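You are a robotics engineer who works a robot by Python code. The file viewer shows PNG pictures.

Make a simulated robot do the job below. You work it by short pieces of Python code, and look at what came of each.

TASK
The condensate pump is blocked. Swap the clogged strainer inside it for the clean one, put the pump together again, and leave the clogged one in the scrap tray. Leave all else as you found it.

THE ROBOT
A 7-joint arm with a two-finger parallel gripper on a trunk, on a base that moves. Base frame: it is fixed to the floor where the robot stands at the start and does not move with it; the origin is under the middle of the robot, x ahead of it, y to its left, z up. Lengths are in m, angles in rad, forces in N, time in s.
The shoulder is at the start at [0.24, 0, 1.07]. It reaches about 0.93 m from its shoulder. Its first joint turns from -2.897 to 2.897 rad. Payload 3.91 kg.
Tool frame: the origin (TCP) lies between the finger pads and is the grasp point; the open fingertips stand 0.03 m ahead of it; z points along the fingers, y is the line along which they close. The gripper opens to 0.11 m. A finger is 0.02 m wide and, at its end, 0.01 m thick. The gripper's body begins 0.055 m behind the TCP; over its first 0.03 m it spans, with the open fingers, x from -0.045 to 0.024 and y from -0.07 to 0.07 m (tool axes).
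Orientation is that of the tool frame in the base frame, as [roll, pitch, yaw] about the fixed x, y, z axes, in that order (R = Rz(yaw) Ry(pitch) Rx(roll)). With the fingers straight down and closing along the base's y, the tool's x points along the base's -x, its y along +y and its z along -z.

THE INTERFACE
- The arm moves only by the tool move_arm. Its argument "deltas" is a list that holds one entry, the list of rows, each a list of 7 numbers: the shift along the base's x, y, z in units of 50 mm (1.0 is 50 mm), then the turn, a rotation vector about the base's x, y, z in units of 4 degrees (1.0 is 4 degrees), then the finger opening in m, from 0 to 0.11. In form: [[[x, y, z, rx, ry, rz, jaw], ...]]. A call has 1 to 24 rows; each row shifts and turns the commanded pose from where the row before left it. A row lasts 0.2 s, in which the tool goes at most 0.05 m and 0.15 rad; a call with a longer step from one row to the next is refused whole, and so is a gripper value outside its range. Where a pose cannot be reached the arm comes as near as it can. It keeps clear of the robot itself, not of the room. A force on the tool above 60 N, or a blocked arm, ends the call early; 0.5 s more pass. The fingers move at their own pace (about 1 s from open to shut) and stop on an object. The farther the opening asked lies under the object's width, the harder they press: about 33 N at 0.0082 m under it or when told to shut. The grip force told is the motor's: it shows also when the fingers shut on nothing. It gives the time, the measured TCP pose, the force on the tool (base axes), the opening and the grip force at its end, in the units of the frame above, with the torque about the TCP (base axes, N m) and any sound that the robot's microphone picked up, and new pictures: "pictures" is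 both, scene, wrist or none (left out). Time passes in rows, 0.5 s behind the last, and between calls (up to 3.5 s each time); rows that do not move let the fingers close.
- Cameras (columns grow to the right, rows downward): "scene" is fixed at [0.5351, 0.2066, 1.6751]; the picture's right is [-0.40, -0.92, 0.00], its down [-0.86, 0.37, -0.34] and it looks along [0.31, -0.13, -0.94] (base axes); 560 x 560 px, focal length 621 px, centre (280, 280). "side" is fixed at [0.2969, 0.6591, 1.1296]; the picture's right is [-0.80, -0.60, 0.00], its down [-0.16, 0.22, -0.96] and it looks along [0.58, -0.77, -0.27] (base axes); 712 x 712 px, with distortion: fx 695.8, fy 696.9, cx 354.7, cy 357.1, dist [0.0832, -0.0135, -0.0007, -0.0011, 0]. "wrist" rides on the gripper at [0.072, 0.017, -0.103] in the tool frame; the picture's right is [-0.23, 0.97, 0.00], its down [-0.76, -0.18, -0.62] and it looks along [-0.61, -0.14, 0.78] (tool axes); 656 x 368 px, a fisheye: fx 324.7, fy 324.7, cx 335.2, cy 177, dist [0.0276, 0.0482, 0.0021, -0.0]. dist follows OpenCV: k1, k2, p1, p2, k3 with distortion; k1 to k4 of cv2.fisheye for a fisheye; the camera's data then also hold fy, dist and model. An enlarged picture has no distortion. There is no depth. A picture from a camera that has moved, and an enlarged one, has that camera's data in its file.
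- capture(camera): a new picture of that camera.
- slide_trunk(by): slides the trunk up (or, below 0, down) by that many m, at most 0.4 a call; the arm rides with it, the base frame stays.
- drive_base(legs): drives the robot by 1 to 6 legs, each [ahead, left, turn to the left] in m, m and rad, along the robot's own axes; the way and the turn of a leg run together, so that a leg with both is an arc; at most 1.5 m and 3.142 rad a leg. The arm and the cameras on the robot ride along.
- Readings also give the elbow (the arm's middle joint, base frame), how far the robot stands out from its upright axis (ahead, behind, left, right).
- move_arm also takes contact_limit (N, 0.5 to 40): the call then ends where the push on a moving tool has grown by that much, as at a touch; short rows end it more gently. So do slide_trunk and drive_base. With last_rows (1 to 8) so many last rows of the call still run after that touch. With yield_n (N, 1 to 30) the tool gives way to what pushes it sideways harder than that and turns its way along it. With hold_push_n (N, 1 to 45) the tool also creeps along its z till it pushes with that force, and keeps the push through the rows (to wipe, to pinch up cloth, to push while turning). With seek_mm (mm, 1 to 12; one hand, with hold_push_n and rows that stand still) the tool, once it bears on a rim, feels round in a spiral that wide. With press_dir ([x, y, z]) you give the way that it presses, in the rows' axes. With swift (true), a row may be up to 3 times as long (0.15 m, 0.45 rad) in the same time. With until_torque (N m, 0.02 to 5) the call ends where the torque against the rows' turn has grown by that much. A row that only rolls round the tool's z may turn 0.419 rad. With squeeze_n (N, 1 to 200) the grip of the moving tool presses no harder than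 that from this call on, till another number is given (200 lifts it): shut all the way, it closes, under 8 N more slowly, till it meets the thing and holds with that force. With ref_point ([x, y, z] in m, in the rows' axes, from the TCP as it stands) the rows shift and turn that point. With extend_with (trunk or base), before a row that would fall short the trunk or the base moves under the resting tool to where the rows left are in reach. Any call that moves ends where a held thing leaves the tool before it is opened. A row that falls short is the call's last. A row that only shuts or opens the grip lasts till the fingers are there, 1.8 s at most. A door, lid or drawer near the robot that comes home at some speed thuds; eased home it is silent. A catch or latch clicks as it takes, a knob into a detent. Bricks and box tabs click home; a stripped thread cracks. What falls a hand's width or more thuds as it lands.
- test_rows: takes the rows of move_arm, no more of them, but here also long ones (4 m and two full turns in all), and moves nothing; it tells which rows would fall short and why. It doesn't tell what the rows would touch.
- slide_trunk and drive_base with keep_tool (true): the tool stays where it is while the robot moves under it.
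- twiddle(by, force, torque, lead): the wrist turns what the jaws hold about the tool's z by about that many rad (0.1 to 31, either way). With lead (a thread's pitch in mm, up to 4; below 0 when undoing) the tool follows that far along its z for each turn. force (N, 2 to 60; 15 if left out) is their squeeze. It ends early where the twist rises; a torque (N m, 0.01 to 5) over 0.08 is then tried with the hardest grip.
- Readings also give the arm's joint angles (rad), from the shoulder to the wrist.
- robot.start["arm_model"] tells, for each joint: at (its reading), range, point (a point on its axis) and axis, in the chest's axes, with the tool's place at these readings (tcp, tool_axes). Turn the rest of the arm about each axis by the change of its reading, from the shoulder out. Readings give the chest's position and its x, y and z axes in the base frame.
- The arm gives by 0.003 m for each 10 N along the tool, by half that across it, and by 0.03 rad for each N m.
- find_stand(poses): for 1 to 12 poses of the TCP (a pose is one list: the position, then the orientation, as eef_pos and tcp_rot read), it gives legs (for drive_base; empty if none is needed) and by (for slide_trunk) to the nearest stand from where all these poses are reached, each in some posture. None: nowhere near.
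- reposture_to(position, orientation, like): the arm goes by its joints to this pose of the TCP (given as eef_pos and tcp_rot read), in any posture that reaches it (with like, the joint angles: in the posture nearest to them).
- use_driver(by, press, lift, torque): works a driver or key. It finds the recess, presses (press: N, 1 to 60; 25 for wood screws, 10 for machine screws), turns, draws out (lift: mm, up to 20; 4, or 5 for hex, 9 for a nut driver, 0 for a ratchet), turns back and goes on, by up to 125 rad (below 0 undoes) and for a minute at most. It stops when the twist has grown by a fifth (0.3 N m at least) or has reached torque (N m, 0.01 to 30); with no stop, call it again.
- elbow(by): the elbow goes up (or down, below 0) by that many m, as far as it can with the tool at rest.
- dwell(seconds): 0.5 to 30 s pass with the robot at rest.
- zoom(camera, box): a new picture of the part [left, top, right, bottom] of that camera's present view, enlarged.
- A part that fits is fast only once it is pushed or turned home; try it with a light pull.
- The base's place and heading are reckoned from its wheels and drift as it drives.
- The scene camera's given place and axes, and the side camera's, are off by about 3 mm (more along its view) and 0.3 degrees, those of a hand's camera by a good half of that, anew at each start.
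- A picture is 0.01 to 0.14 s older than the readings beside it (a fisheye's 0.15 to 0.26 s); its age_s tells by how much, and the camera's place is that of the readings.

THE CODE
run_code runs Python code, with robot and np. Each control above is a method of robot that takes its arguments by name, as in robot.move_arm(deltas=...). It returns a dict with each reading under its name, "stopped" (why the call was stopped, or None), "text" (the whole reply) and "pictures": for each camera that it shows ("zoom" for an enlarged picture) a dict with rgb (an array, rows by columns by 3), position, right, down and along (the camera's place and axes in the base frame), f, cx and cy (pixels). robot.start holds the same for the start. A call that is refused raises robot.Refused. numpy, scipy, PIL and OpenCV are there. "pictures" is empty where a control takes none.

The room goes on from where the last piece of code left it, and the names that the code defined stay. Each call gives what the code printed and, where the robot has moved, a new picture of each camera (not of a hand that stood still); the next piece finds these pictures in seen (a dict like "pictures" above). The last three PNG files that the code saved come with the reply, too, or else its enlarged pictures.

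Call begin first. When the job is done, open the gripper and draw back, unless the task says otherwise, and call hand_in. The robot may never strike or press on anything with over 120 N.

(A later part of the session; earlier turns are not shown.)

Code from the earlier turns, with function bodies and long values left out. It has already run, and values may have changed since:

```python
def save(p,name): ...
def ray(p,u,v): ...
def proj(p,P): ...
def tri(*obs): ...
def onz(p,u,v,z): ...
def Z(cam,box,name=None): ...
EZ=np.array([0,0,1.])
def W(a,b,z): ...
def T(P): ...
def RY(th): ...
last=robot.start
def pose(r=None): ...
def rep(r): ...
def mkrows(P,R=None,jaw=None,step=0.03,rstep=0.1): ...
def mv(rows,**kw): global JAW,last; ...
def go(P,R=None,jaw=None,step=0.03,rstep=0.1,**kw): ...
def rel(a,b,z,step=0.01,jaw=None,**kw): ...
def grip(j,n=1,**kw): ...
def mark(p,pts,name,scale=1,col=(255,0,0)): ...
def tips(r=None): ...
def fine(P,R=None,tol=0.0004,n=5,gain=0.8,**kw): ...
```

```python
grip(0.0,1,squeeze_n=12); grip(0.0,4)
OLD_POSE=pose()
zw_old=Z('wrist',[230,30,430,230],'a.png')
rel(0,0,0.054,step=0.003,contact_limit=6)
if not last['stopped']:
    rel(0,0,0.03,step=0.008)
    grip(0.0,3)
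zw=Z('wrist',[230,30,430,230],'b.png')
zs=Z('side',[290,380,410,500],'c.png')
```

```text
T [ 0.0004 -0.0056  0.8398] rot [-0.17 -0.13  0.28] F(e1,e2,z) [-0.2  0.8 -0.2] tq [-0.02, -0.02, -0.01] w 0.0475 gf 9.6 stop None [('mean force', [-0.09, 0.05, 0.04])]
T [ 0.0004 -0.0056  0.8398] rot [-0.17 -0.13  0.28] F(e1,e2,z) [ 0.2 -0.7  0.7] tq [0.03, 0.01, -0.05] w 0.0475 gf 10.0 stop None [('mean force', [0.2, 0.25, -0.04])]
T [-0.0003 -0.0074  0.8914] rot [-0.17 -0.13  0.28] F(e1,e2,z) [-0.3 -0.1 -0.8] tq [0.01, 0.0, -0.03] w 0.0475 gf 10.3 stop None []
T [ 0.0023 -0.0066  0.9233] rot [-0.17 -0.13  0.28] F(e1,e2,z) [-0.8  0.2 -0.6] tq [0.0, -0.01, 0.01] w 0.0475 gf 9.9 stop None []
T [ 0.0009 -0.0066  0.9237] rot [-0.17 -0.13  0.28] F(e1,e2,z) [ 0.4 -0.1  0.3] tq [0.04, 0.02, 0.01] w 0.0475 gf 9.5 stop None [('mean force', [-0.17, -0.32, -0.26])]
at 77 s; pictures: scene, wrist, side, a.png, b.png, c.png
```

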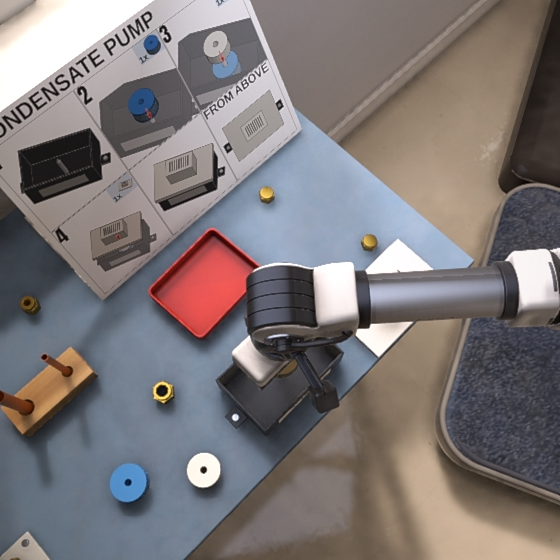

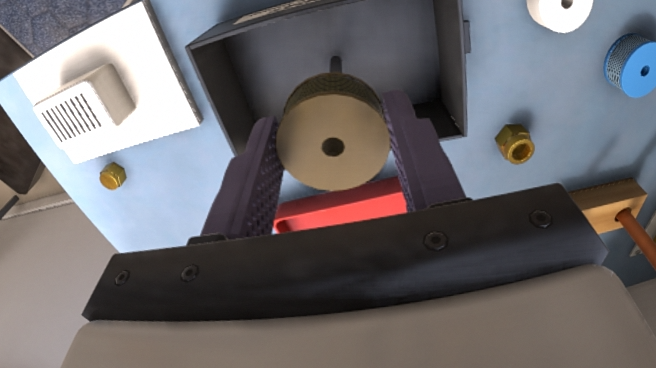

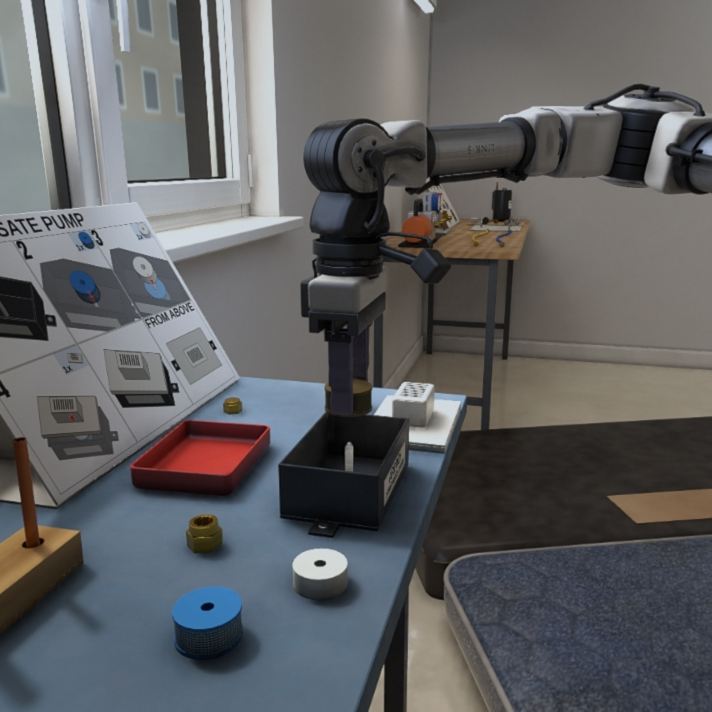

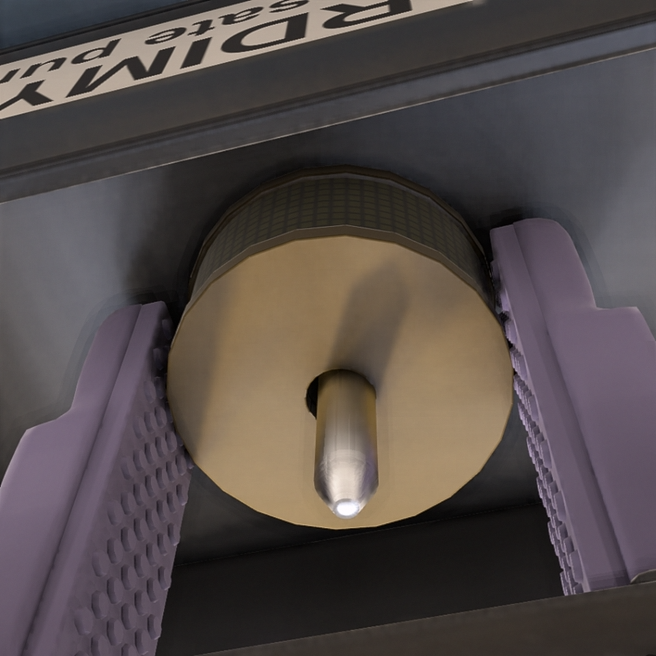

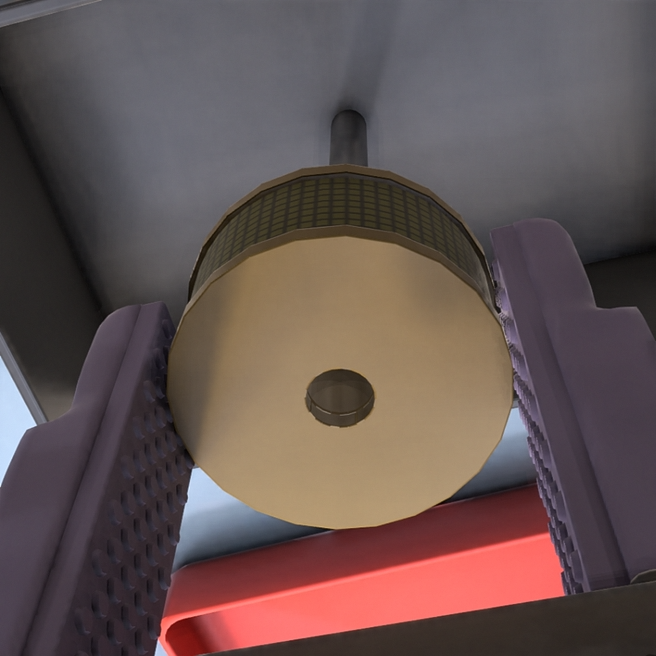

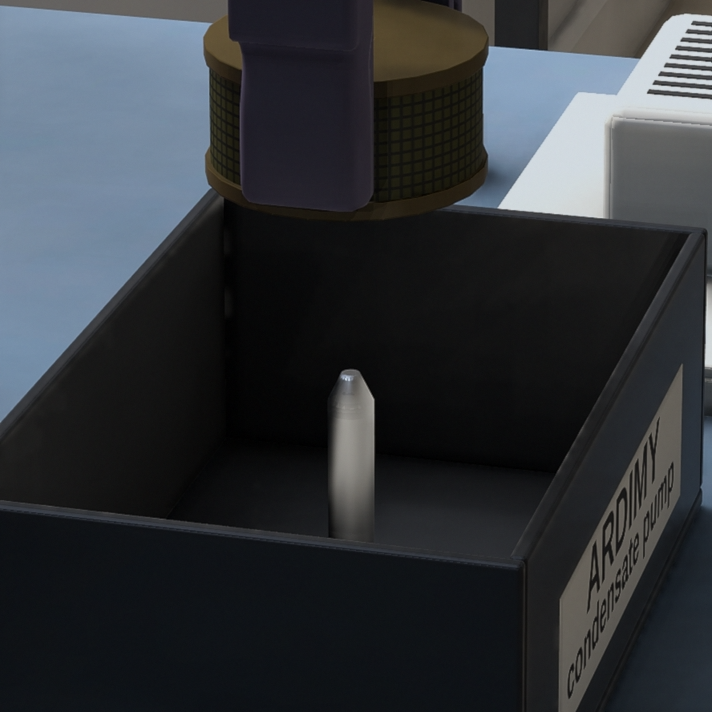

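```python
go(W(0.167,-0.022,0.925),step=0.02)
go(W(0.167,-0.022,0.872),step=0.01)
w=robot.capture(camera='wrist')['pictures']['wrist']; save(w,'a.png')
go(W(0.167,-0.022,0.850),step=0.004,contact_limit=3)
if not last['stopped']:
    rel(0,0,-0.018,step=0.0015,contact_limit=2.5)
grip(0.0,3)
zs=Z('side',[120,370,290,540],'b.png')
```

```text
T [ 0.1652 -0.0228  0.9238] rot [0.24 0.1  0.28] F(e1,e2,z) [ 0.8  0.8 -0.4] tq [0.02, 0.03, 0.04] w 0.0475 gf 9.8 stop None []
T [ 0.1668 -0.0238  0.8729] rot [ 0.29 -0.01 -0.24] F(e1,e2,z) [-0.1  0.  -0.1] tq [0.0, 0.01, 0.02] w 0.0475 gf 9.1 stop None []
T [ 0.1685 -0.0204  0.8509] rot [-0.44 -0.23 -0.24] F(e1,e2,z) [-0.6 -0.1  0.9] tq [0.0, 0.01, 0.02] w 0.0475 gf 9.2 stop None []
T [ 0.1678 -0.0206  0.8397] rot [-0.44 -0.23 -0.24] F(e1,e2,z) [ 0.3 -0.1  0.2] tq [0.01, 0.01, -0.02] w 0.0475 gf 9.6 stop stopped in row 9: the force on the tool changed by as much as was asked; the commanded pose now lies on the row's line, as far along as the tool got []
T [ 0.1678 -0.0206  0.8397] rot [-0.44 -0.23 -0.24] F(e1,e2,z) [-0.3 -1.4  1.1] tq [0.01, -0.01, 0.01] w 0.0475 gf 10.1 stop None [('mean force', [0.16, 0.01, 0.18])]
at 85 s; pictures: scene, wrist, side, a.png, b.png
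```

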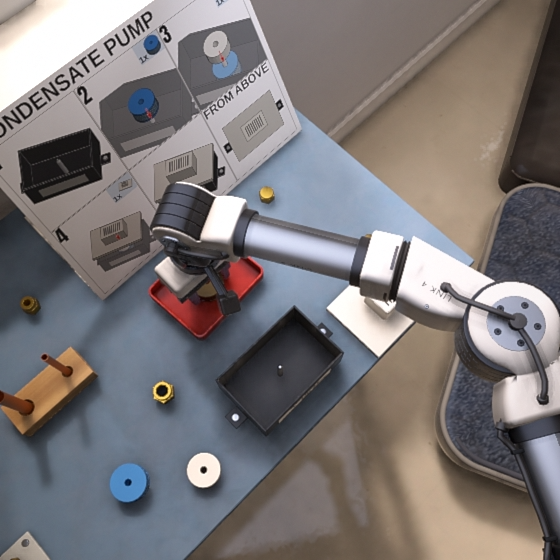

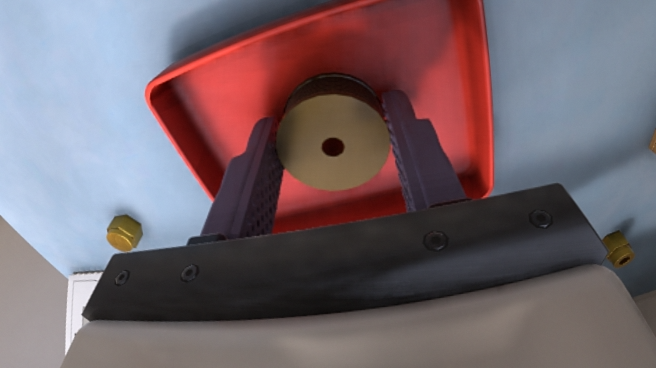

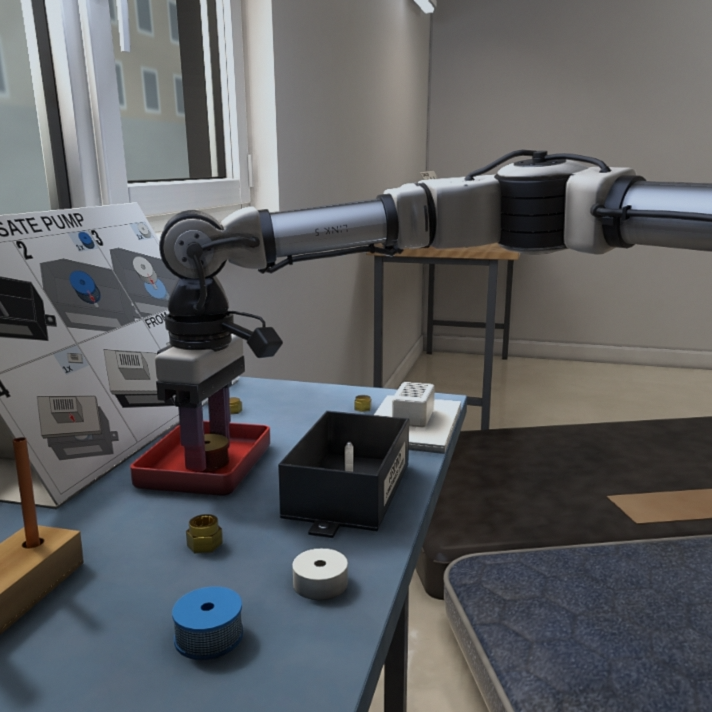

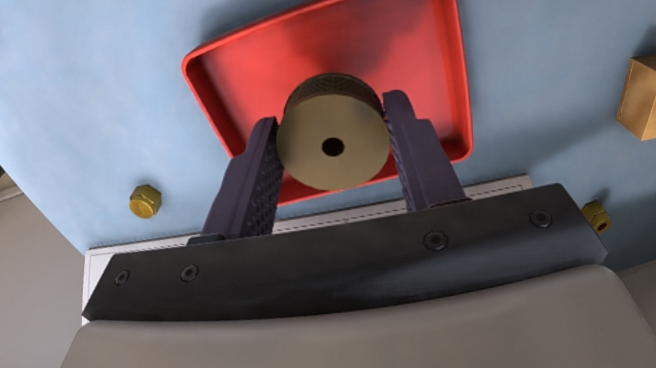

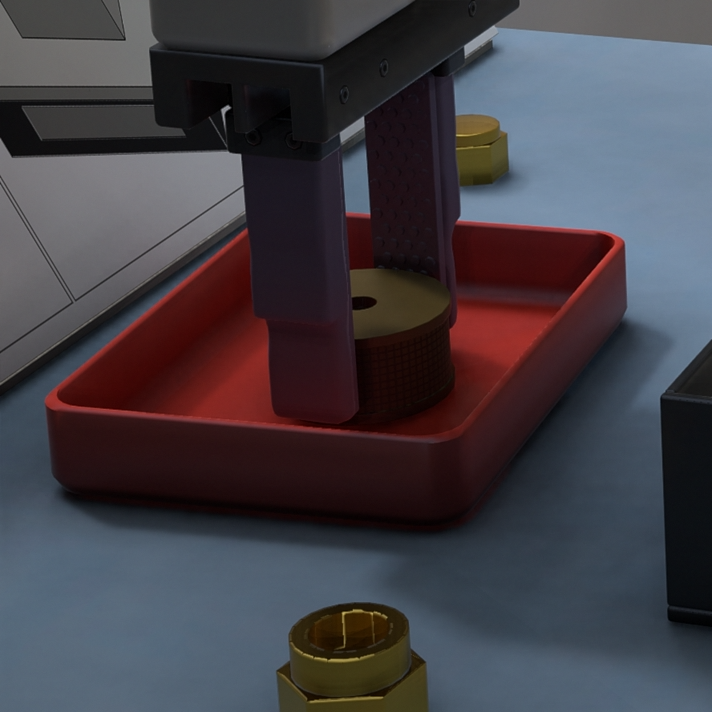

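```python
grip(0.064); 
rel(0,0,0.10,step=0.012)
go(W(0.05,0.06,0.94),jaw=0.07,step=0.025)
go(W(0.0345,0.2385,0.93),step=0.025)
go(W(0.0345,0.2385,0.885),step=0.01)
grip(0.07,3)
zw=Z('wrist',[230,0,430,200],'a.png')
zs=Z('side',[130,520,290,680],'b.png')
```

```text
T [ 0.1678 -0.0206  0.8397] rot [-0.44 -0.23 -0.24] F(e1,e2,z) [-0.5 -0.9  1. ] tq [0.01, -0.01, 0.02] w 0.0644 gf 0.0 stop None [('mean force', [-0.15, -0.06, 0.09])]
T [ 0.1682 -0.0204  0.9394] rot [-0.44 -0.23 -0.24] F(e1,e2,z) [-0.3  0.  -0.3] tq [0.01, -0.02, 0.03] w 0.0644 gf 0.1 stop None []
T [0.0476 0.0601 0.9399] rot [-0.06 -0.09  0.22] F(e1,e2,z) [ 1.2  0.3 -0.3] tq [-0.01, -0.04, -0.02] w 0.0705 gf 0.1 stop None []
T [0.0376 0.239  0.9303] rot [ 0.23 -0.03 -0.35] F(e1,e2,z) [ 0.4 -1.2  0.4] tq [0.01, -0.02, 0.0] w 0.0705 gf 0.0 stop None []
T [0.035  0.2384 0.8859] rot [-0.05  0.23  0.28] F(e1,e2,z) [0.  0.1 0.9] tq [0.03, -0.01, 0.02] w 0.0705 gf 0.1 stop None []
T [0.0349 0.2383 0.8861] rot [-0.05  0.23  0.28] F(e1,e2,z) [ 0.3 -1.2 -0.3] tq [0.01, 0.02, 0.02] w 0.0705 gf 0.1 stop None [('mean force', [0.01, 0.14, 0.06])]
at 94 s; pictures: scene, wrist, side, a.png, b.png
```

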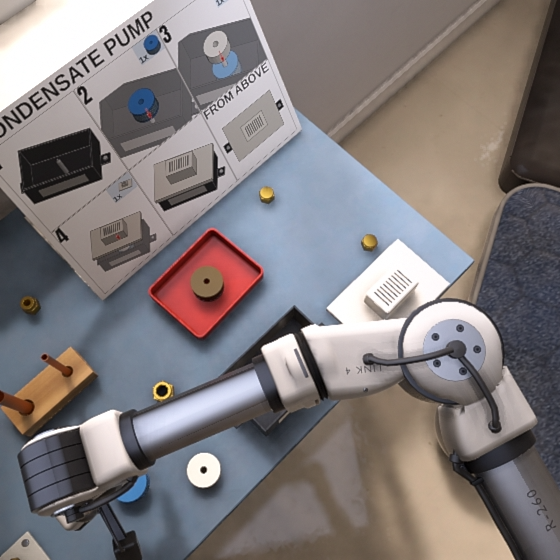

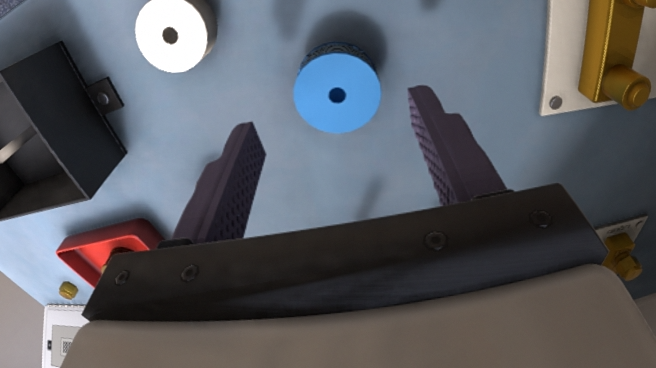

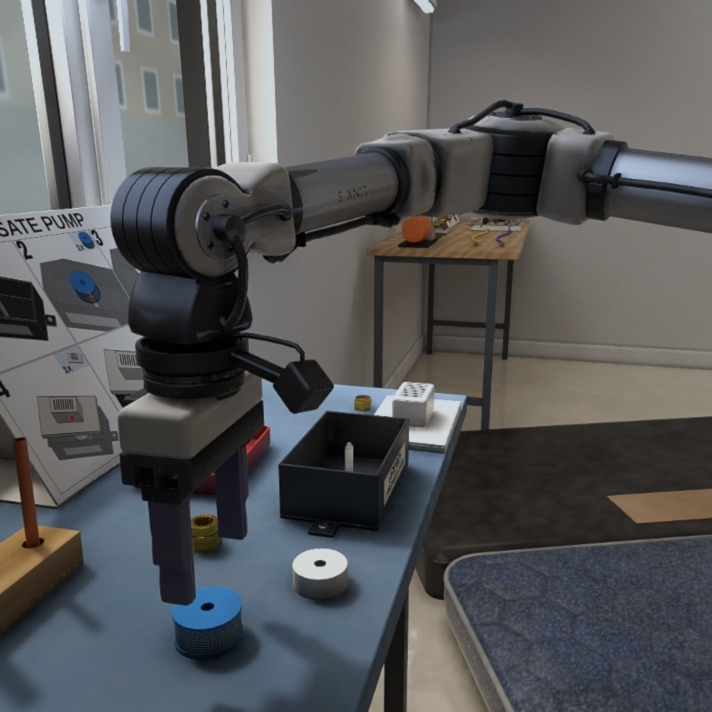

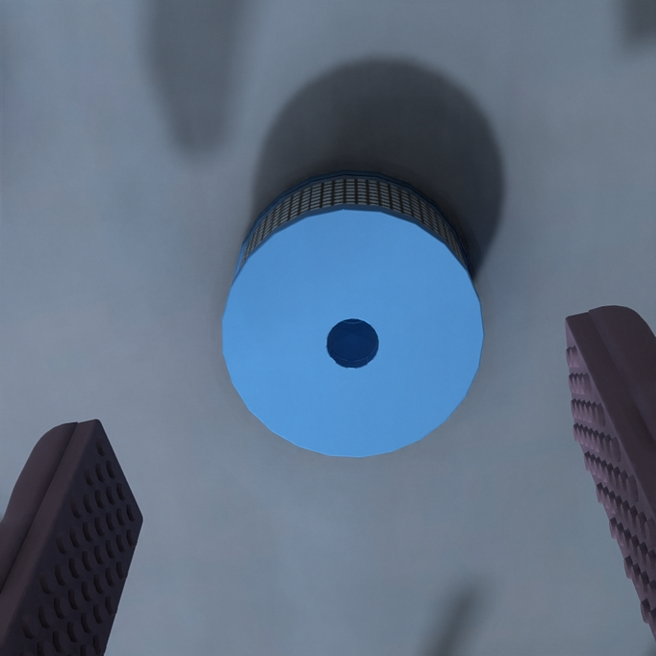

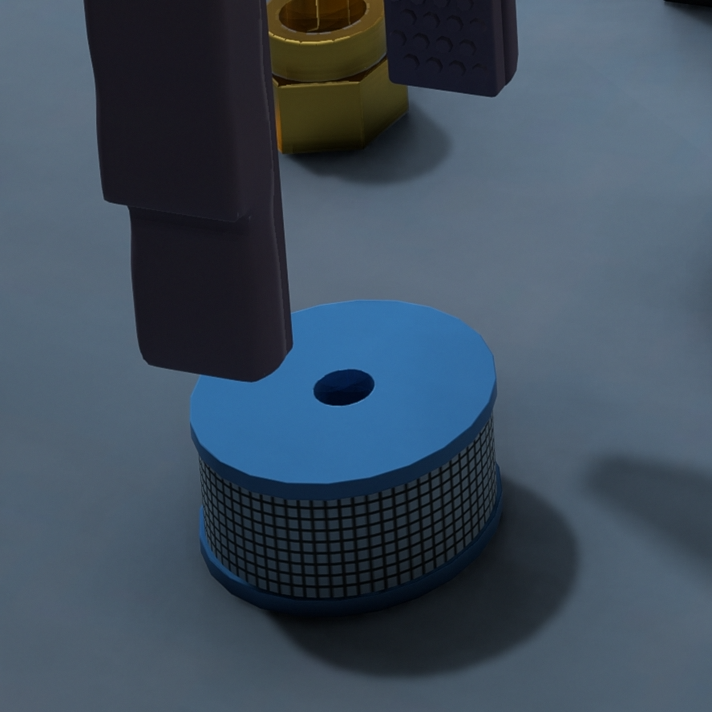

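```python
P,e=tri((zw,352.5,343),(zs,344,387)); print('new',T(P),e); NEW=T(P)
print('wrist only',T(onz(zw,352.5,343,0.8245)))
tgt=W(NEW[0],NEW[1],0.8365)
go(tgt+0.004*EZ,step=0.005,contact_limit=4)
if not last['stopped']:
    fine(tgt,gain=0.6,tol=0.0006,contact_limit=4)
grip(0.058,3)
zw=Z('wrist',[230,30,430,230],'a.png')
zs=Z('side',[130,520,290,680],'b.png')
```

```text
new [0.0354 0.2392 0.8231] [1.0, 1.0]
wrist only [0.0337 0.2391 0.8245]
T [0.0343 0.2388 0.8393] rot [-0.07  0.09 -0.07] F(e1,e2,z) [-0.3 -0.5 -0.1] tq [0.03, -0.03, -0.02] w 0.0705 gf 0.0 stop None []
T [0.0353 0.2404 0.8385] rot [-0.07  0.09 -0.07] F(e1,e2,z) [ 0.4  0.5 -0.3] tq [0.02, 0.02, 0.04] w 0.0705 gf 0.1 stop None []
T [0.036  0.2391 0.8359] rot [-0.07  0.09 -0.07] F(e1,e2,z) [-0.5  0.1  0.2] tq [0.01, -0.01, -0.01] w 0.0705 gf 0.1 stop None []
T [0.0343 0.239  0.8368] rot [-0.07  0.09 -0.07] F(e1,e2,z) [-0.  -0.6  0.7] tq [-0.03, -0.01, 0.01] w 0.0705 gf 0.1 stop None []
T [0.0343 0.2389 0.8369] rot [-0.07  0.09 -0.07] F(e1,e2,z) [-0.7  0.4 -0.2] tq [0.02, 0.01, 0.01] w 0.0705 gf 0.1 stop None []
T [0.0354 0.2379 0.836 ] rot [-0.07  0.09 -0.07] F(e1,e2,z) [0.1 1.  0.2] tq [0.01, 0.02, 0.04] w 0.0705 gf 0.1 stop None []
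T [0.0354 0.2379 0.836 ] rot [-0.07  0.09 -0.07] F(e1,e2,z) [-0.1 -0.6  0. ] tq [-0.01, -0.01, -0.03] w 0.0586 gf 0.0 stop None [('mean force', [0.02, -0.15, 0.12])]
at 101 s; pictures: scene, wrist, side, a.png, b.png
```

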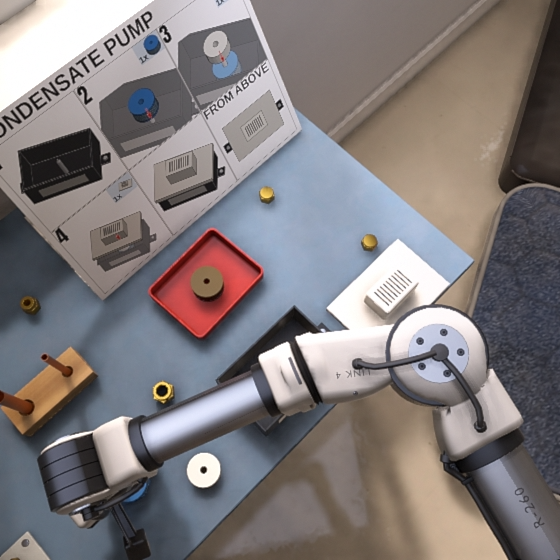

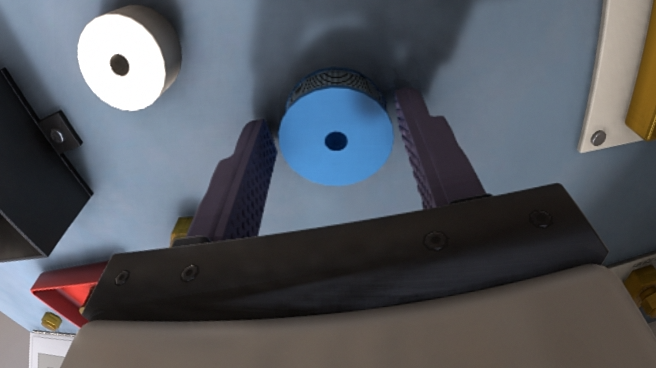

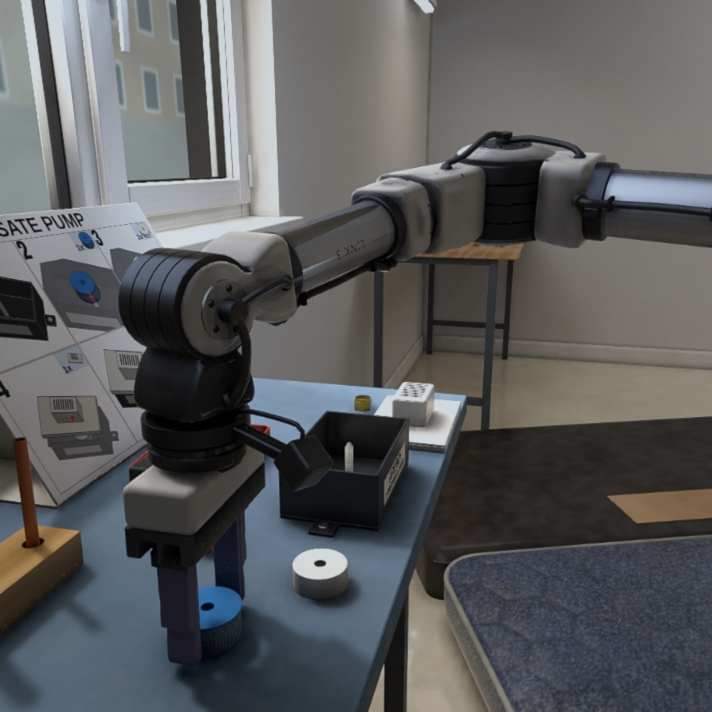

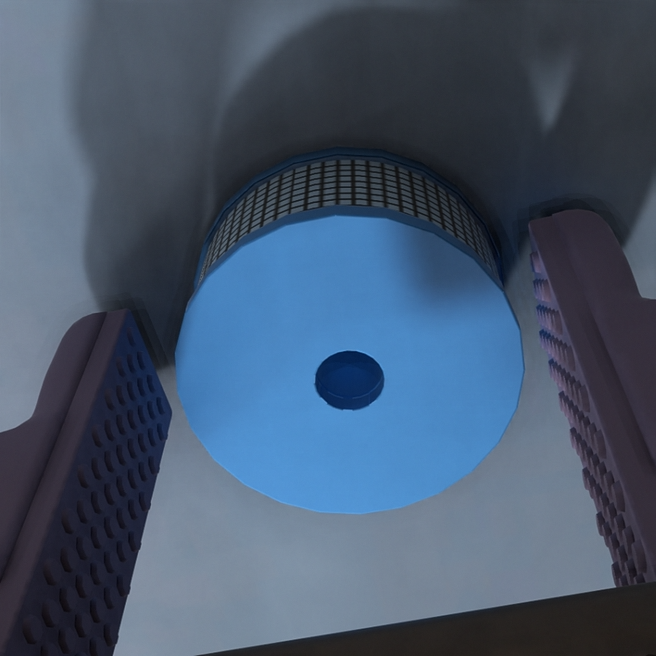

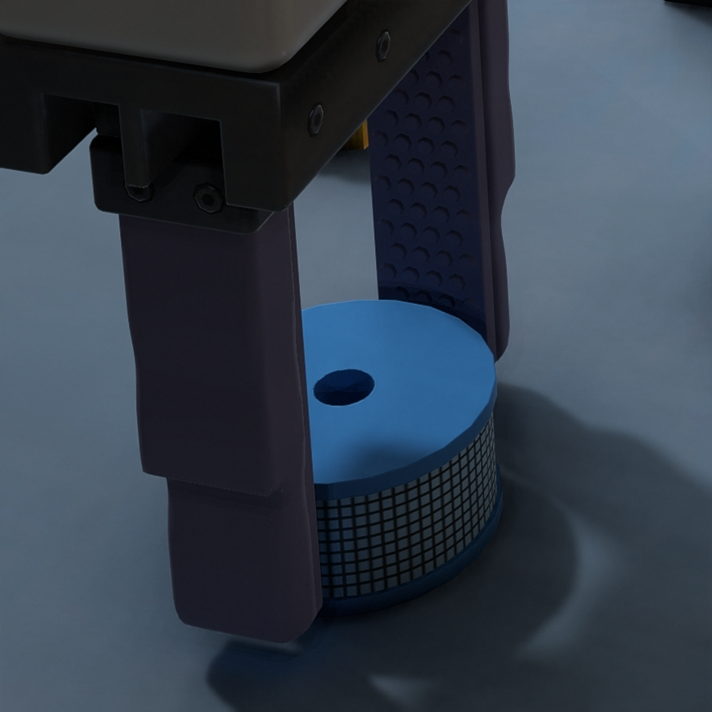

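```python
rel(-0.0018,0.0005,0); grip(0.058,2)
grip(0.0,1,squeeze_n=12); grip(0.0,4)
NEW_POSE=pose()
rel(0,0,0.02,step=0.005); rel(0,0,0.07,step=0.012)
grip(0.0,2)
zw_new=Z('wrist',[230,30,430,230],'a.png')
```

```text
T [0.0334 0.2393 0.8358] rot [-0.07  0.09 -0.07] F(e1,e2,z) [ 0.4 -0.3  0.6] tq [0.03, 0.03, 0.01] w 0.0586 gf 0.0 stop None []
T [0.0336 0.2391 0.8358] rot [-0.07  0.09 -0.07] F(e1,e2,z) [ 0.1  0.2 -0.4] tq [0.04, 0.01, 0.01] w 0.0586 gf 0.0 stop None [('mean force', [0.03, -0.04, -0.01])]
T [0.0336 0.2392 0.8359] rot [-0.07  0.09 -0.07] F(e1,e2,z) [0.2 0.2 0.2] tq [-0.02, 0.0, 0.04] w 0.0472 gf 9.8 stop None [('mean force', [-0.1, 0.06, -0.13])]
T [0.0336 0.2392 0.8359] rot [-0.07  0.09 -0.07] F(e1,e2,z) [0.4 0.2 0.7] tq [-0.01, -0.01, -0.02] w 0.0472 gf 10.4 stop None [('mean force', [-0.03, -0.01, -0.04])]
T [0.034  0.2384 0.8557] rot [-0.07  0.09 -0.07] F(e1,e2,z) [ 0.5  0.2 -0.8] tq [0.0, 0.02, 0.02] w 0.0472 gf 10.8 stop None []
T [0.0342 0.2385 0.9275] rot [-0.07  0.09 -0.07] F(e1,e2,z) [-0.4  0.3  0.1] tq [0.0, 0.01, 0.0] w 0.0472 gf 9.5 stop None []
T [0.0341 0.2386 0.9277] rot [-0.07  0.09 -0.07] F(e1,e2,z) [ 0.9  0.5 -0.1] tq [-0.02, 0.0, 0.01] w 0.0472 gf 10.1 stop None [('mean force', [0.14, 0.01, -0.21])]
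at 108 s; pictures: scene, wrist, side, a.png
```

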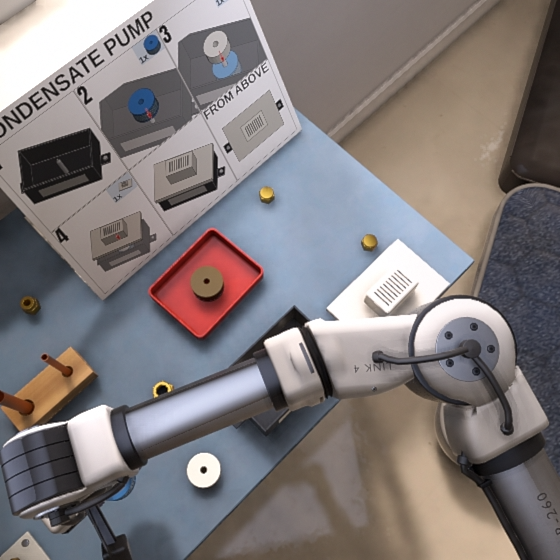

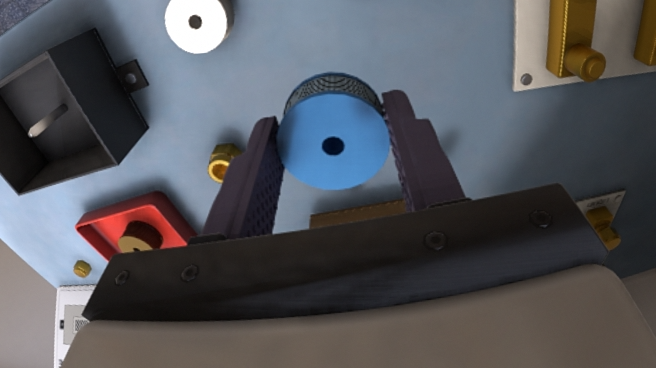

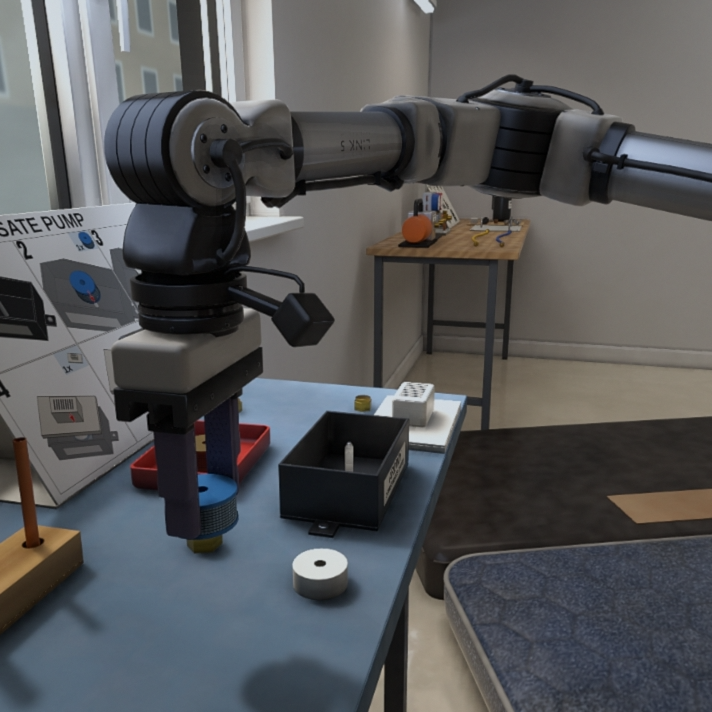

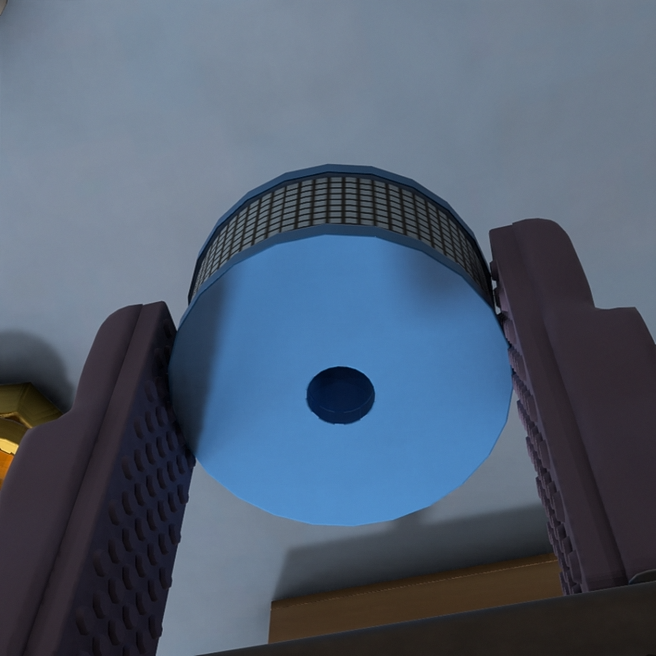

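```python
go(W(0.0006,-0.0053,0.928),step=0.02)
go(W(0.0006,-0.0053,0.905),step=0.006)
fine(W(0.0006,-0.0053,0.897),gain=0.6,tol=0.0006,n=6)
grip(0.0,2)
zs=Z('side',[290,380,410,500],'b.png')
zw=Z('wrist',[230,30,430,230],'a.png')
```

```text
T [ 0.0002 -0.0022  0.9255] rot [0.03 0.01 0.05] F(e1,e2,z) [ 0.5  0.1 -0.6] tq [0.01, -0.01, 0.0] w 0.0472 gf 9.5 stop None []
T [ 0.0005 -0.0076  0.9053] rot [-0.07  0.09 -0.07] F(e1,e2,z) [-0.2 -1.6 -0.8] tq [-0.04, 0.02, 0.02] w 0.0472 gf 9.8 stop None []
T [ 0.001  -0.0047  0.9   ] rot [-0.07  0.09 -0.07] F(e1,e2,z) [-0.3  0.4  0.4] tq [0.01, -0.02, 0.01] w 0.0472 gf 9.9 stop None []
T [-0.0002 -0.0049  0.8999] rot [-0.07  0.09 -0.07] F(e1,e2,z) [0.2 0.3 0.1] tq [0.01, 0.0, -0.02] w 0.0472 gf 9.9 stop None []
T [ 0.001  -0.0062  0.8975] rot [-0.07  0.09 -0.07] F(e1,e2,z) [ 0.3 -0.6 -0.4] tq [0.01, 0.0, 0.01] w 0.0472 gf 10.1 stop None []
T [ 0.0009 -0.0062  0.8975] rot [-0.07  0.09 -0.07] F(e1,e2,z) [-0.4 -0.  -0.1] tq [0.01, -0.07, -0.03] w 0.0472 gf 9.9 stop None []
T [-0.0005 -0.0053  0.8959] rot [-0.07  0.09 -0.07] F(e1,e2,z) [ 0.1  0.3 -0.3] tq [0.03, 0.01, 0.0] w 0.0472 gf 10.0 stop None []
T [-0.0005 -0.0053  0.896 ] rot [-0.07  0.09 -0.07] F(e1,e2,z) [-0.3 -0.1  0.4] tq [0.03, 0.01, 0.0] w 0.0472 gf 10.4 stop None []
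T [-0.0005 -0.0053  0.8959] rot [-0.07  0.09 -0.07] F(e1,e2,z) [-0.3 -0.1  0.7] tq [0.01, -0.03, -0.01] w 0.0472 gf 9.6 stop None [('mean force', [0.45, -0.32, -0.03])]
at 116 s; pictures: scene, wrist, side, b.png, a.png
```

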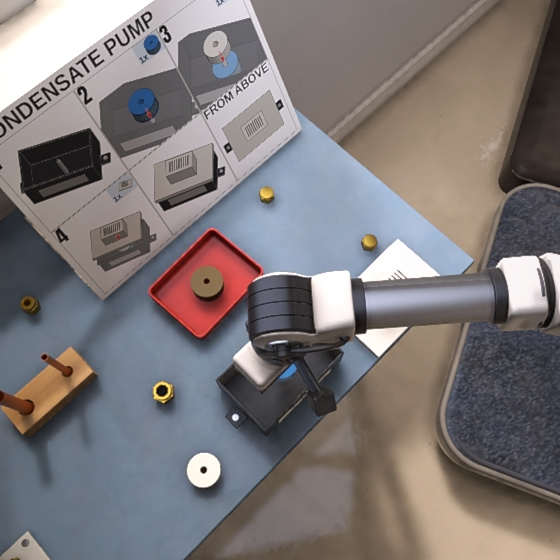

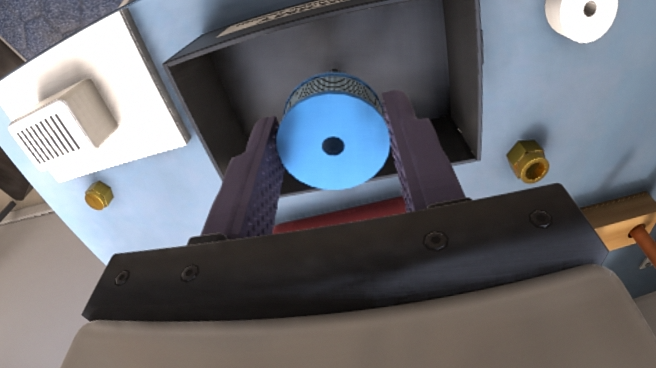

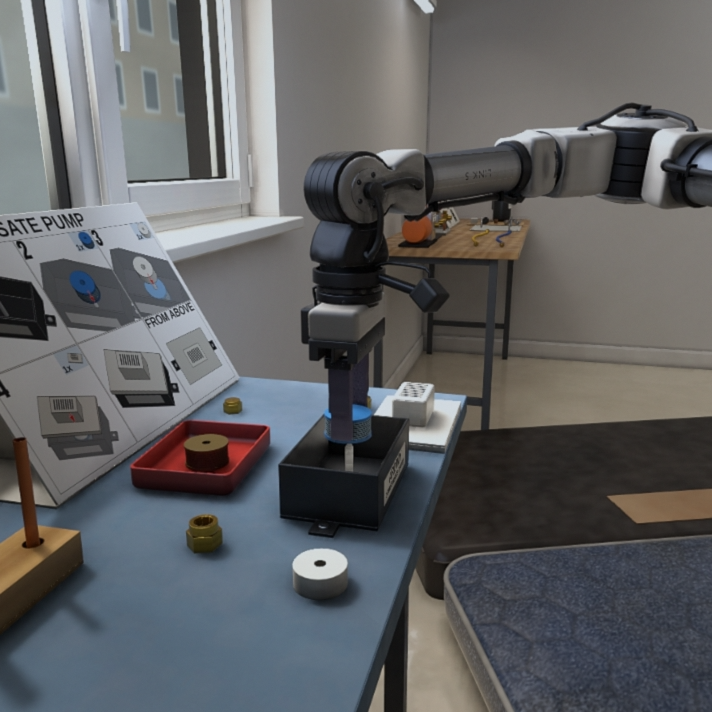

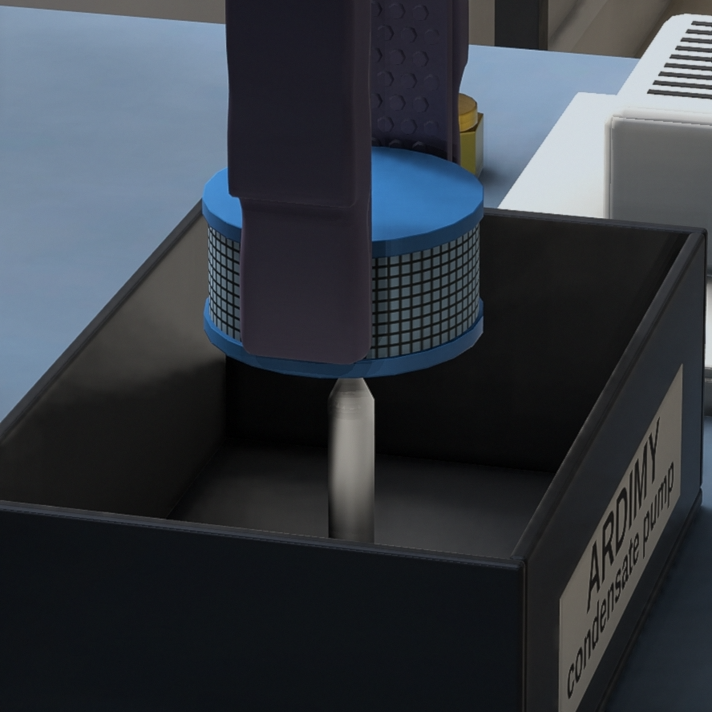

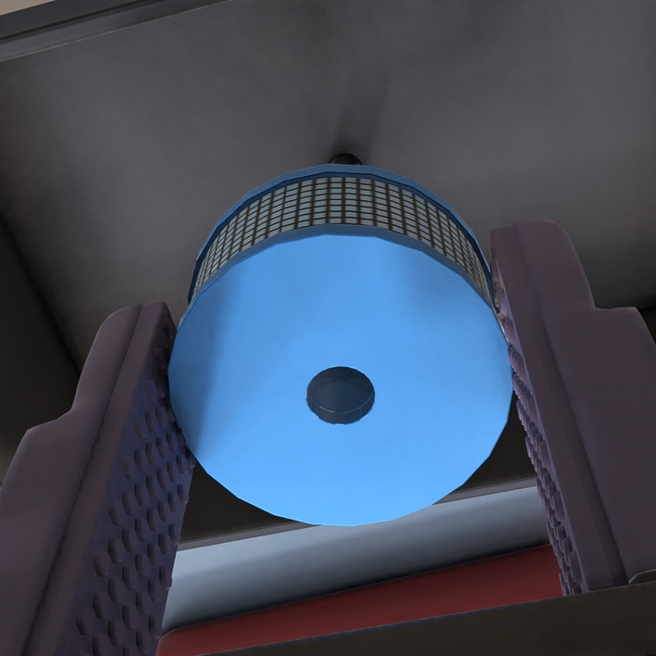

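```python
rel(-0.0007,0,-0.005,step=0.002,contact_limit=4)
zs=Z('side',[290,380,410,500],'a.png')
rel(0,0,-0.016,step=0.0015,contact_limit=4)
grip(0.0,3)
zs=Z('side',[290,380,410,500],'b.png')
zw=Z('wrist',[230,30,430,230],'c.png')
```

```text
T [ 0.0001 -0.0053  0.8935] rot [-0.07  0.09 -0.07] F(e1,e2,z) [-0.2 -0.2  0. ] tq [-0.01, -0.03, -0.02] w 0.0472 gf 9.9 stop None []
T [ 0.0003 -0.0045  0.8752] rot [-0.07  0.09 -0.07] F(e1,e2,z) [ 0.4  0.7 -1. ] tq [-0.01, 0.0, -0.02] w 0.0472 gf 9.2 stop None []
T [ 0.0004 -0.0045  0.8752] rot [-0.07  0.09 -0.07] F(e1,e2,z) [-1.1  0.1 -1. ] tq [0.0, 0.02, -0.03] w 0.0472 gf 10.2 stop None [('mean force', [-0.16, -0.2, -0.23])]
at 120 s; pictures: scene, wrist, side, a.png, b.png, c.png
```

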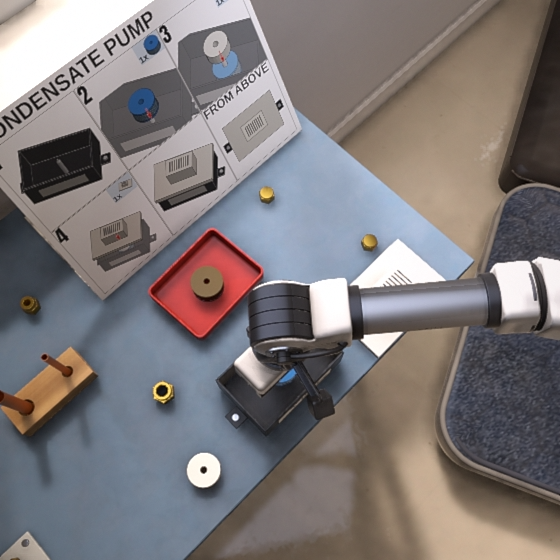

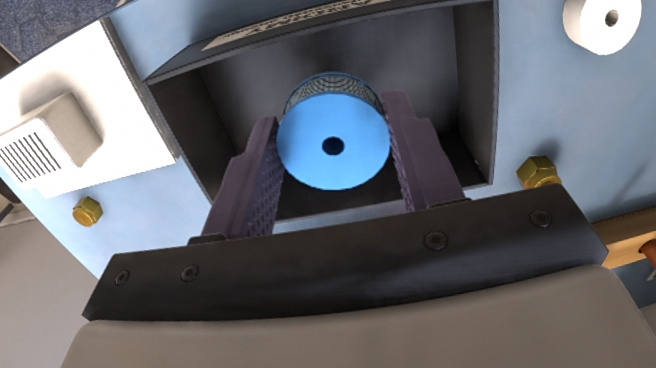

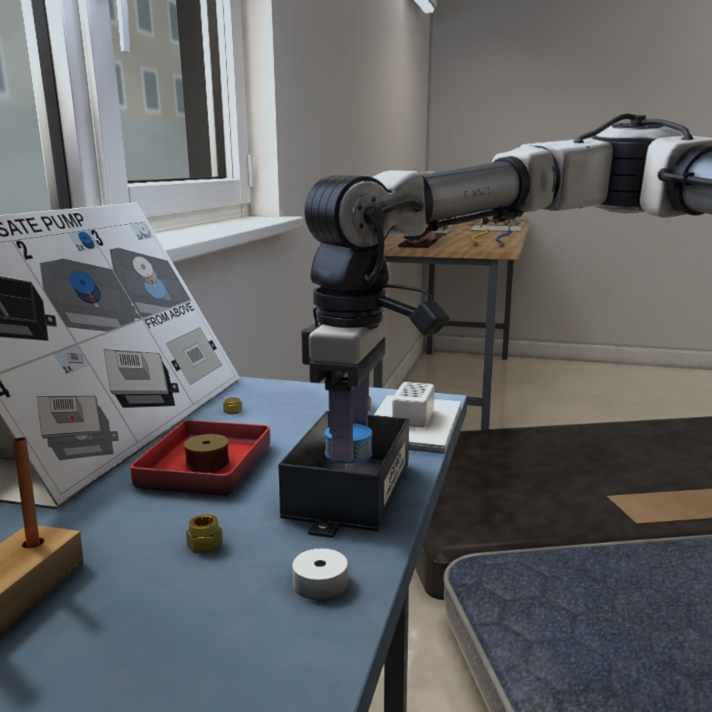

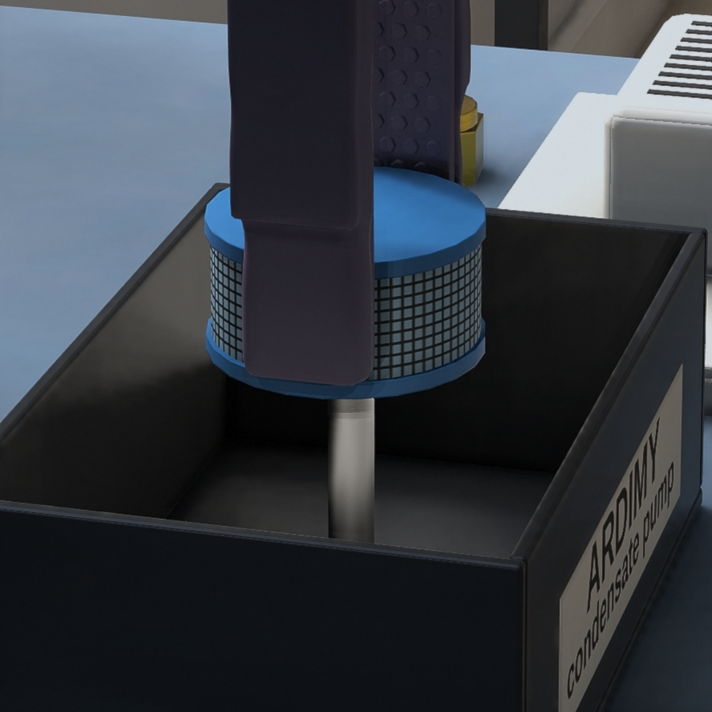

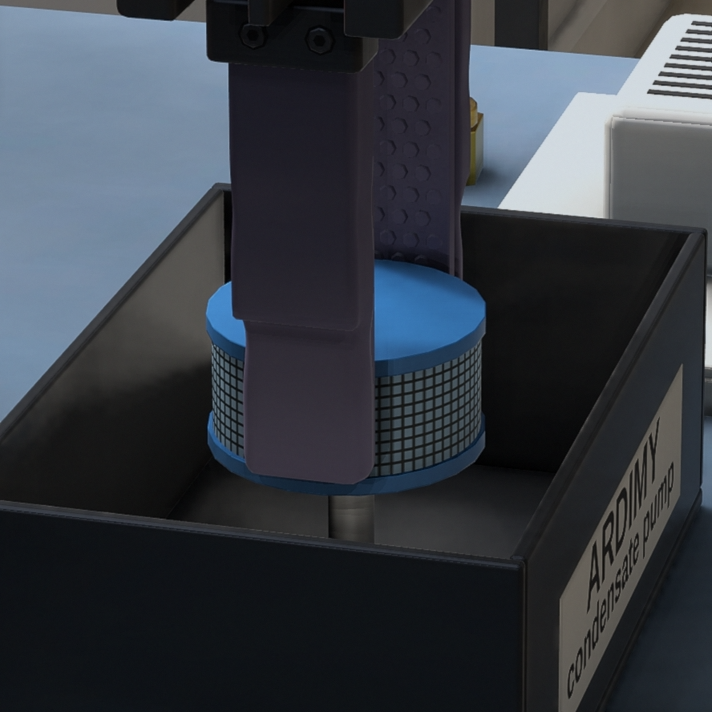

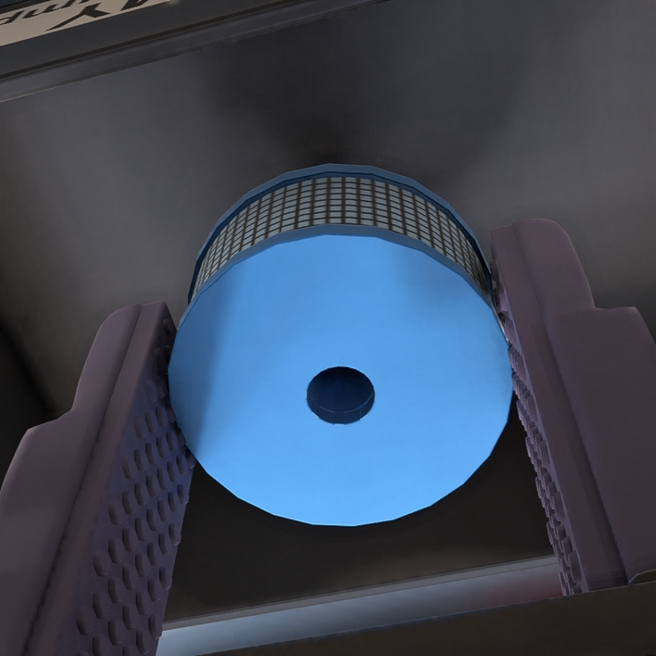

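```python
rel(-0.0004,-0.0004,-0.028,step=0.002,contact_limit=4)
if not last['stopped']:
    rel(0,0,-0.012,step=0.0012,contact_limit=3)
grip(0.0,3)
zs=Z('side',[290,380,410,500],'b.png')
zw=Z('wrist',[230,30,430,230],'c.png')
```

```text
T [-0.0004 -0.0067  0.8553] rot [-0.07  0.09 -0.07] F(e1,e2,z) [-0.7 -0.2  0. ] tq [0.0, 0.0, 0.03] w 0.0472 gf 9.4 stop stopped in row 12: the force on the tool changed by as much as was asked; the commanded pose now lies on the row's line, as far along as the tool got []
T [-0.0005 -0.0067  0.8554] rot [-0.07  0.09 -0.07] F(e1,e2,z) [-0.5 -0.2 -0.7] tq [0.0, 0.01, 0.01] w 0.0472 gf 9.9 stop None [('mean force', [-0.55, -0.11, -0.26])]
at 124 s; pictures: scene, wrist, side, b.png, c.png
```

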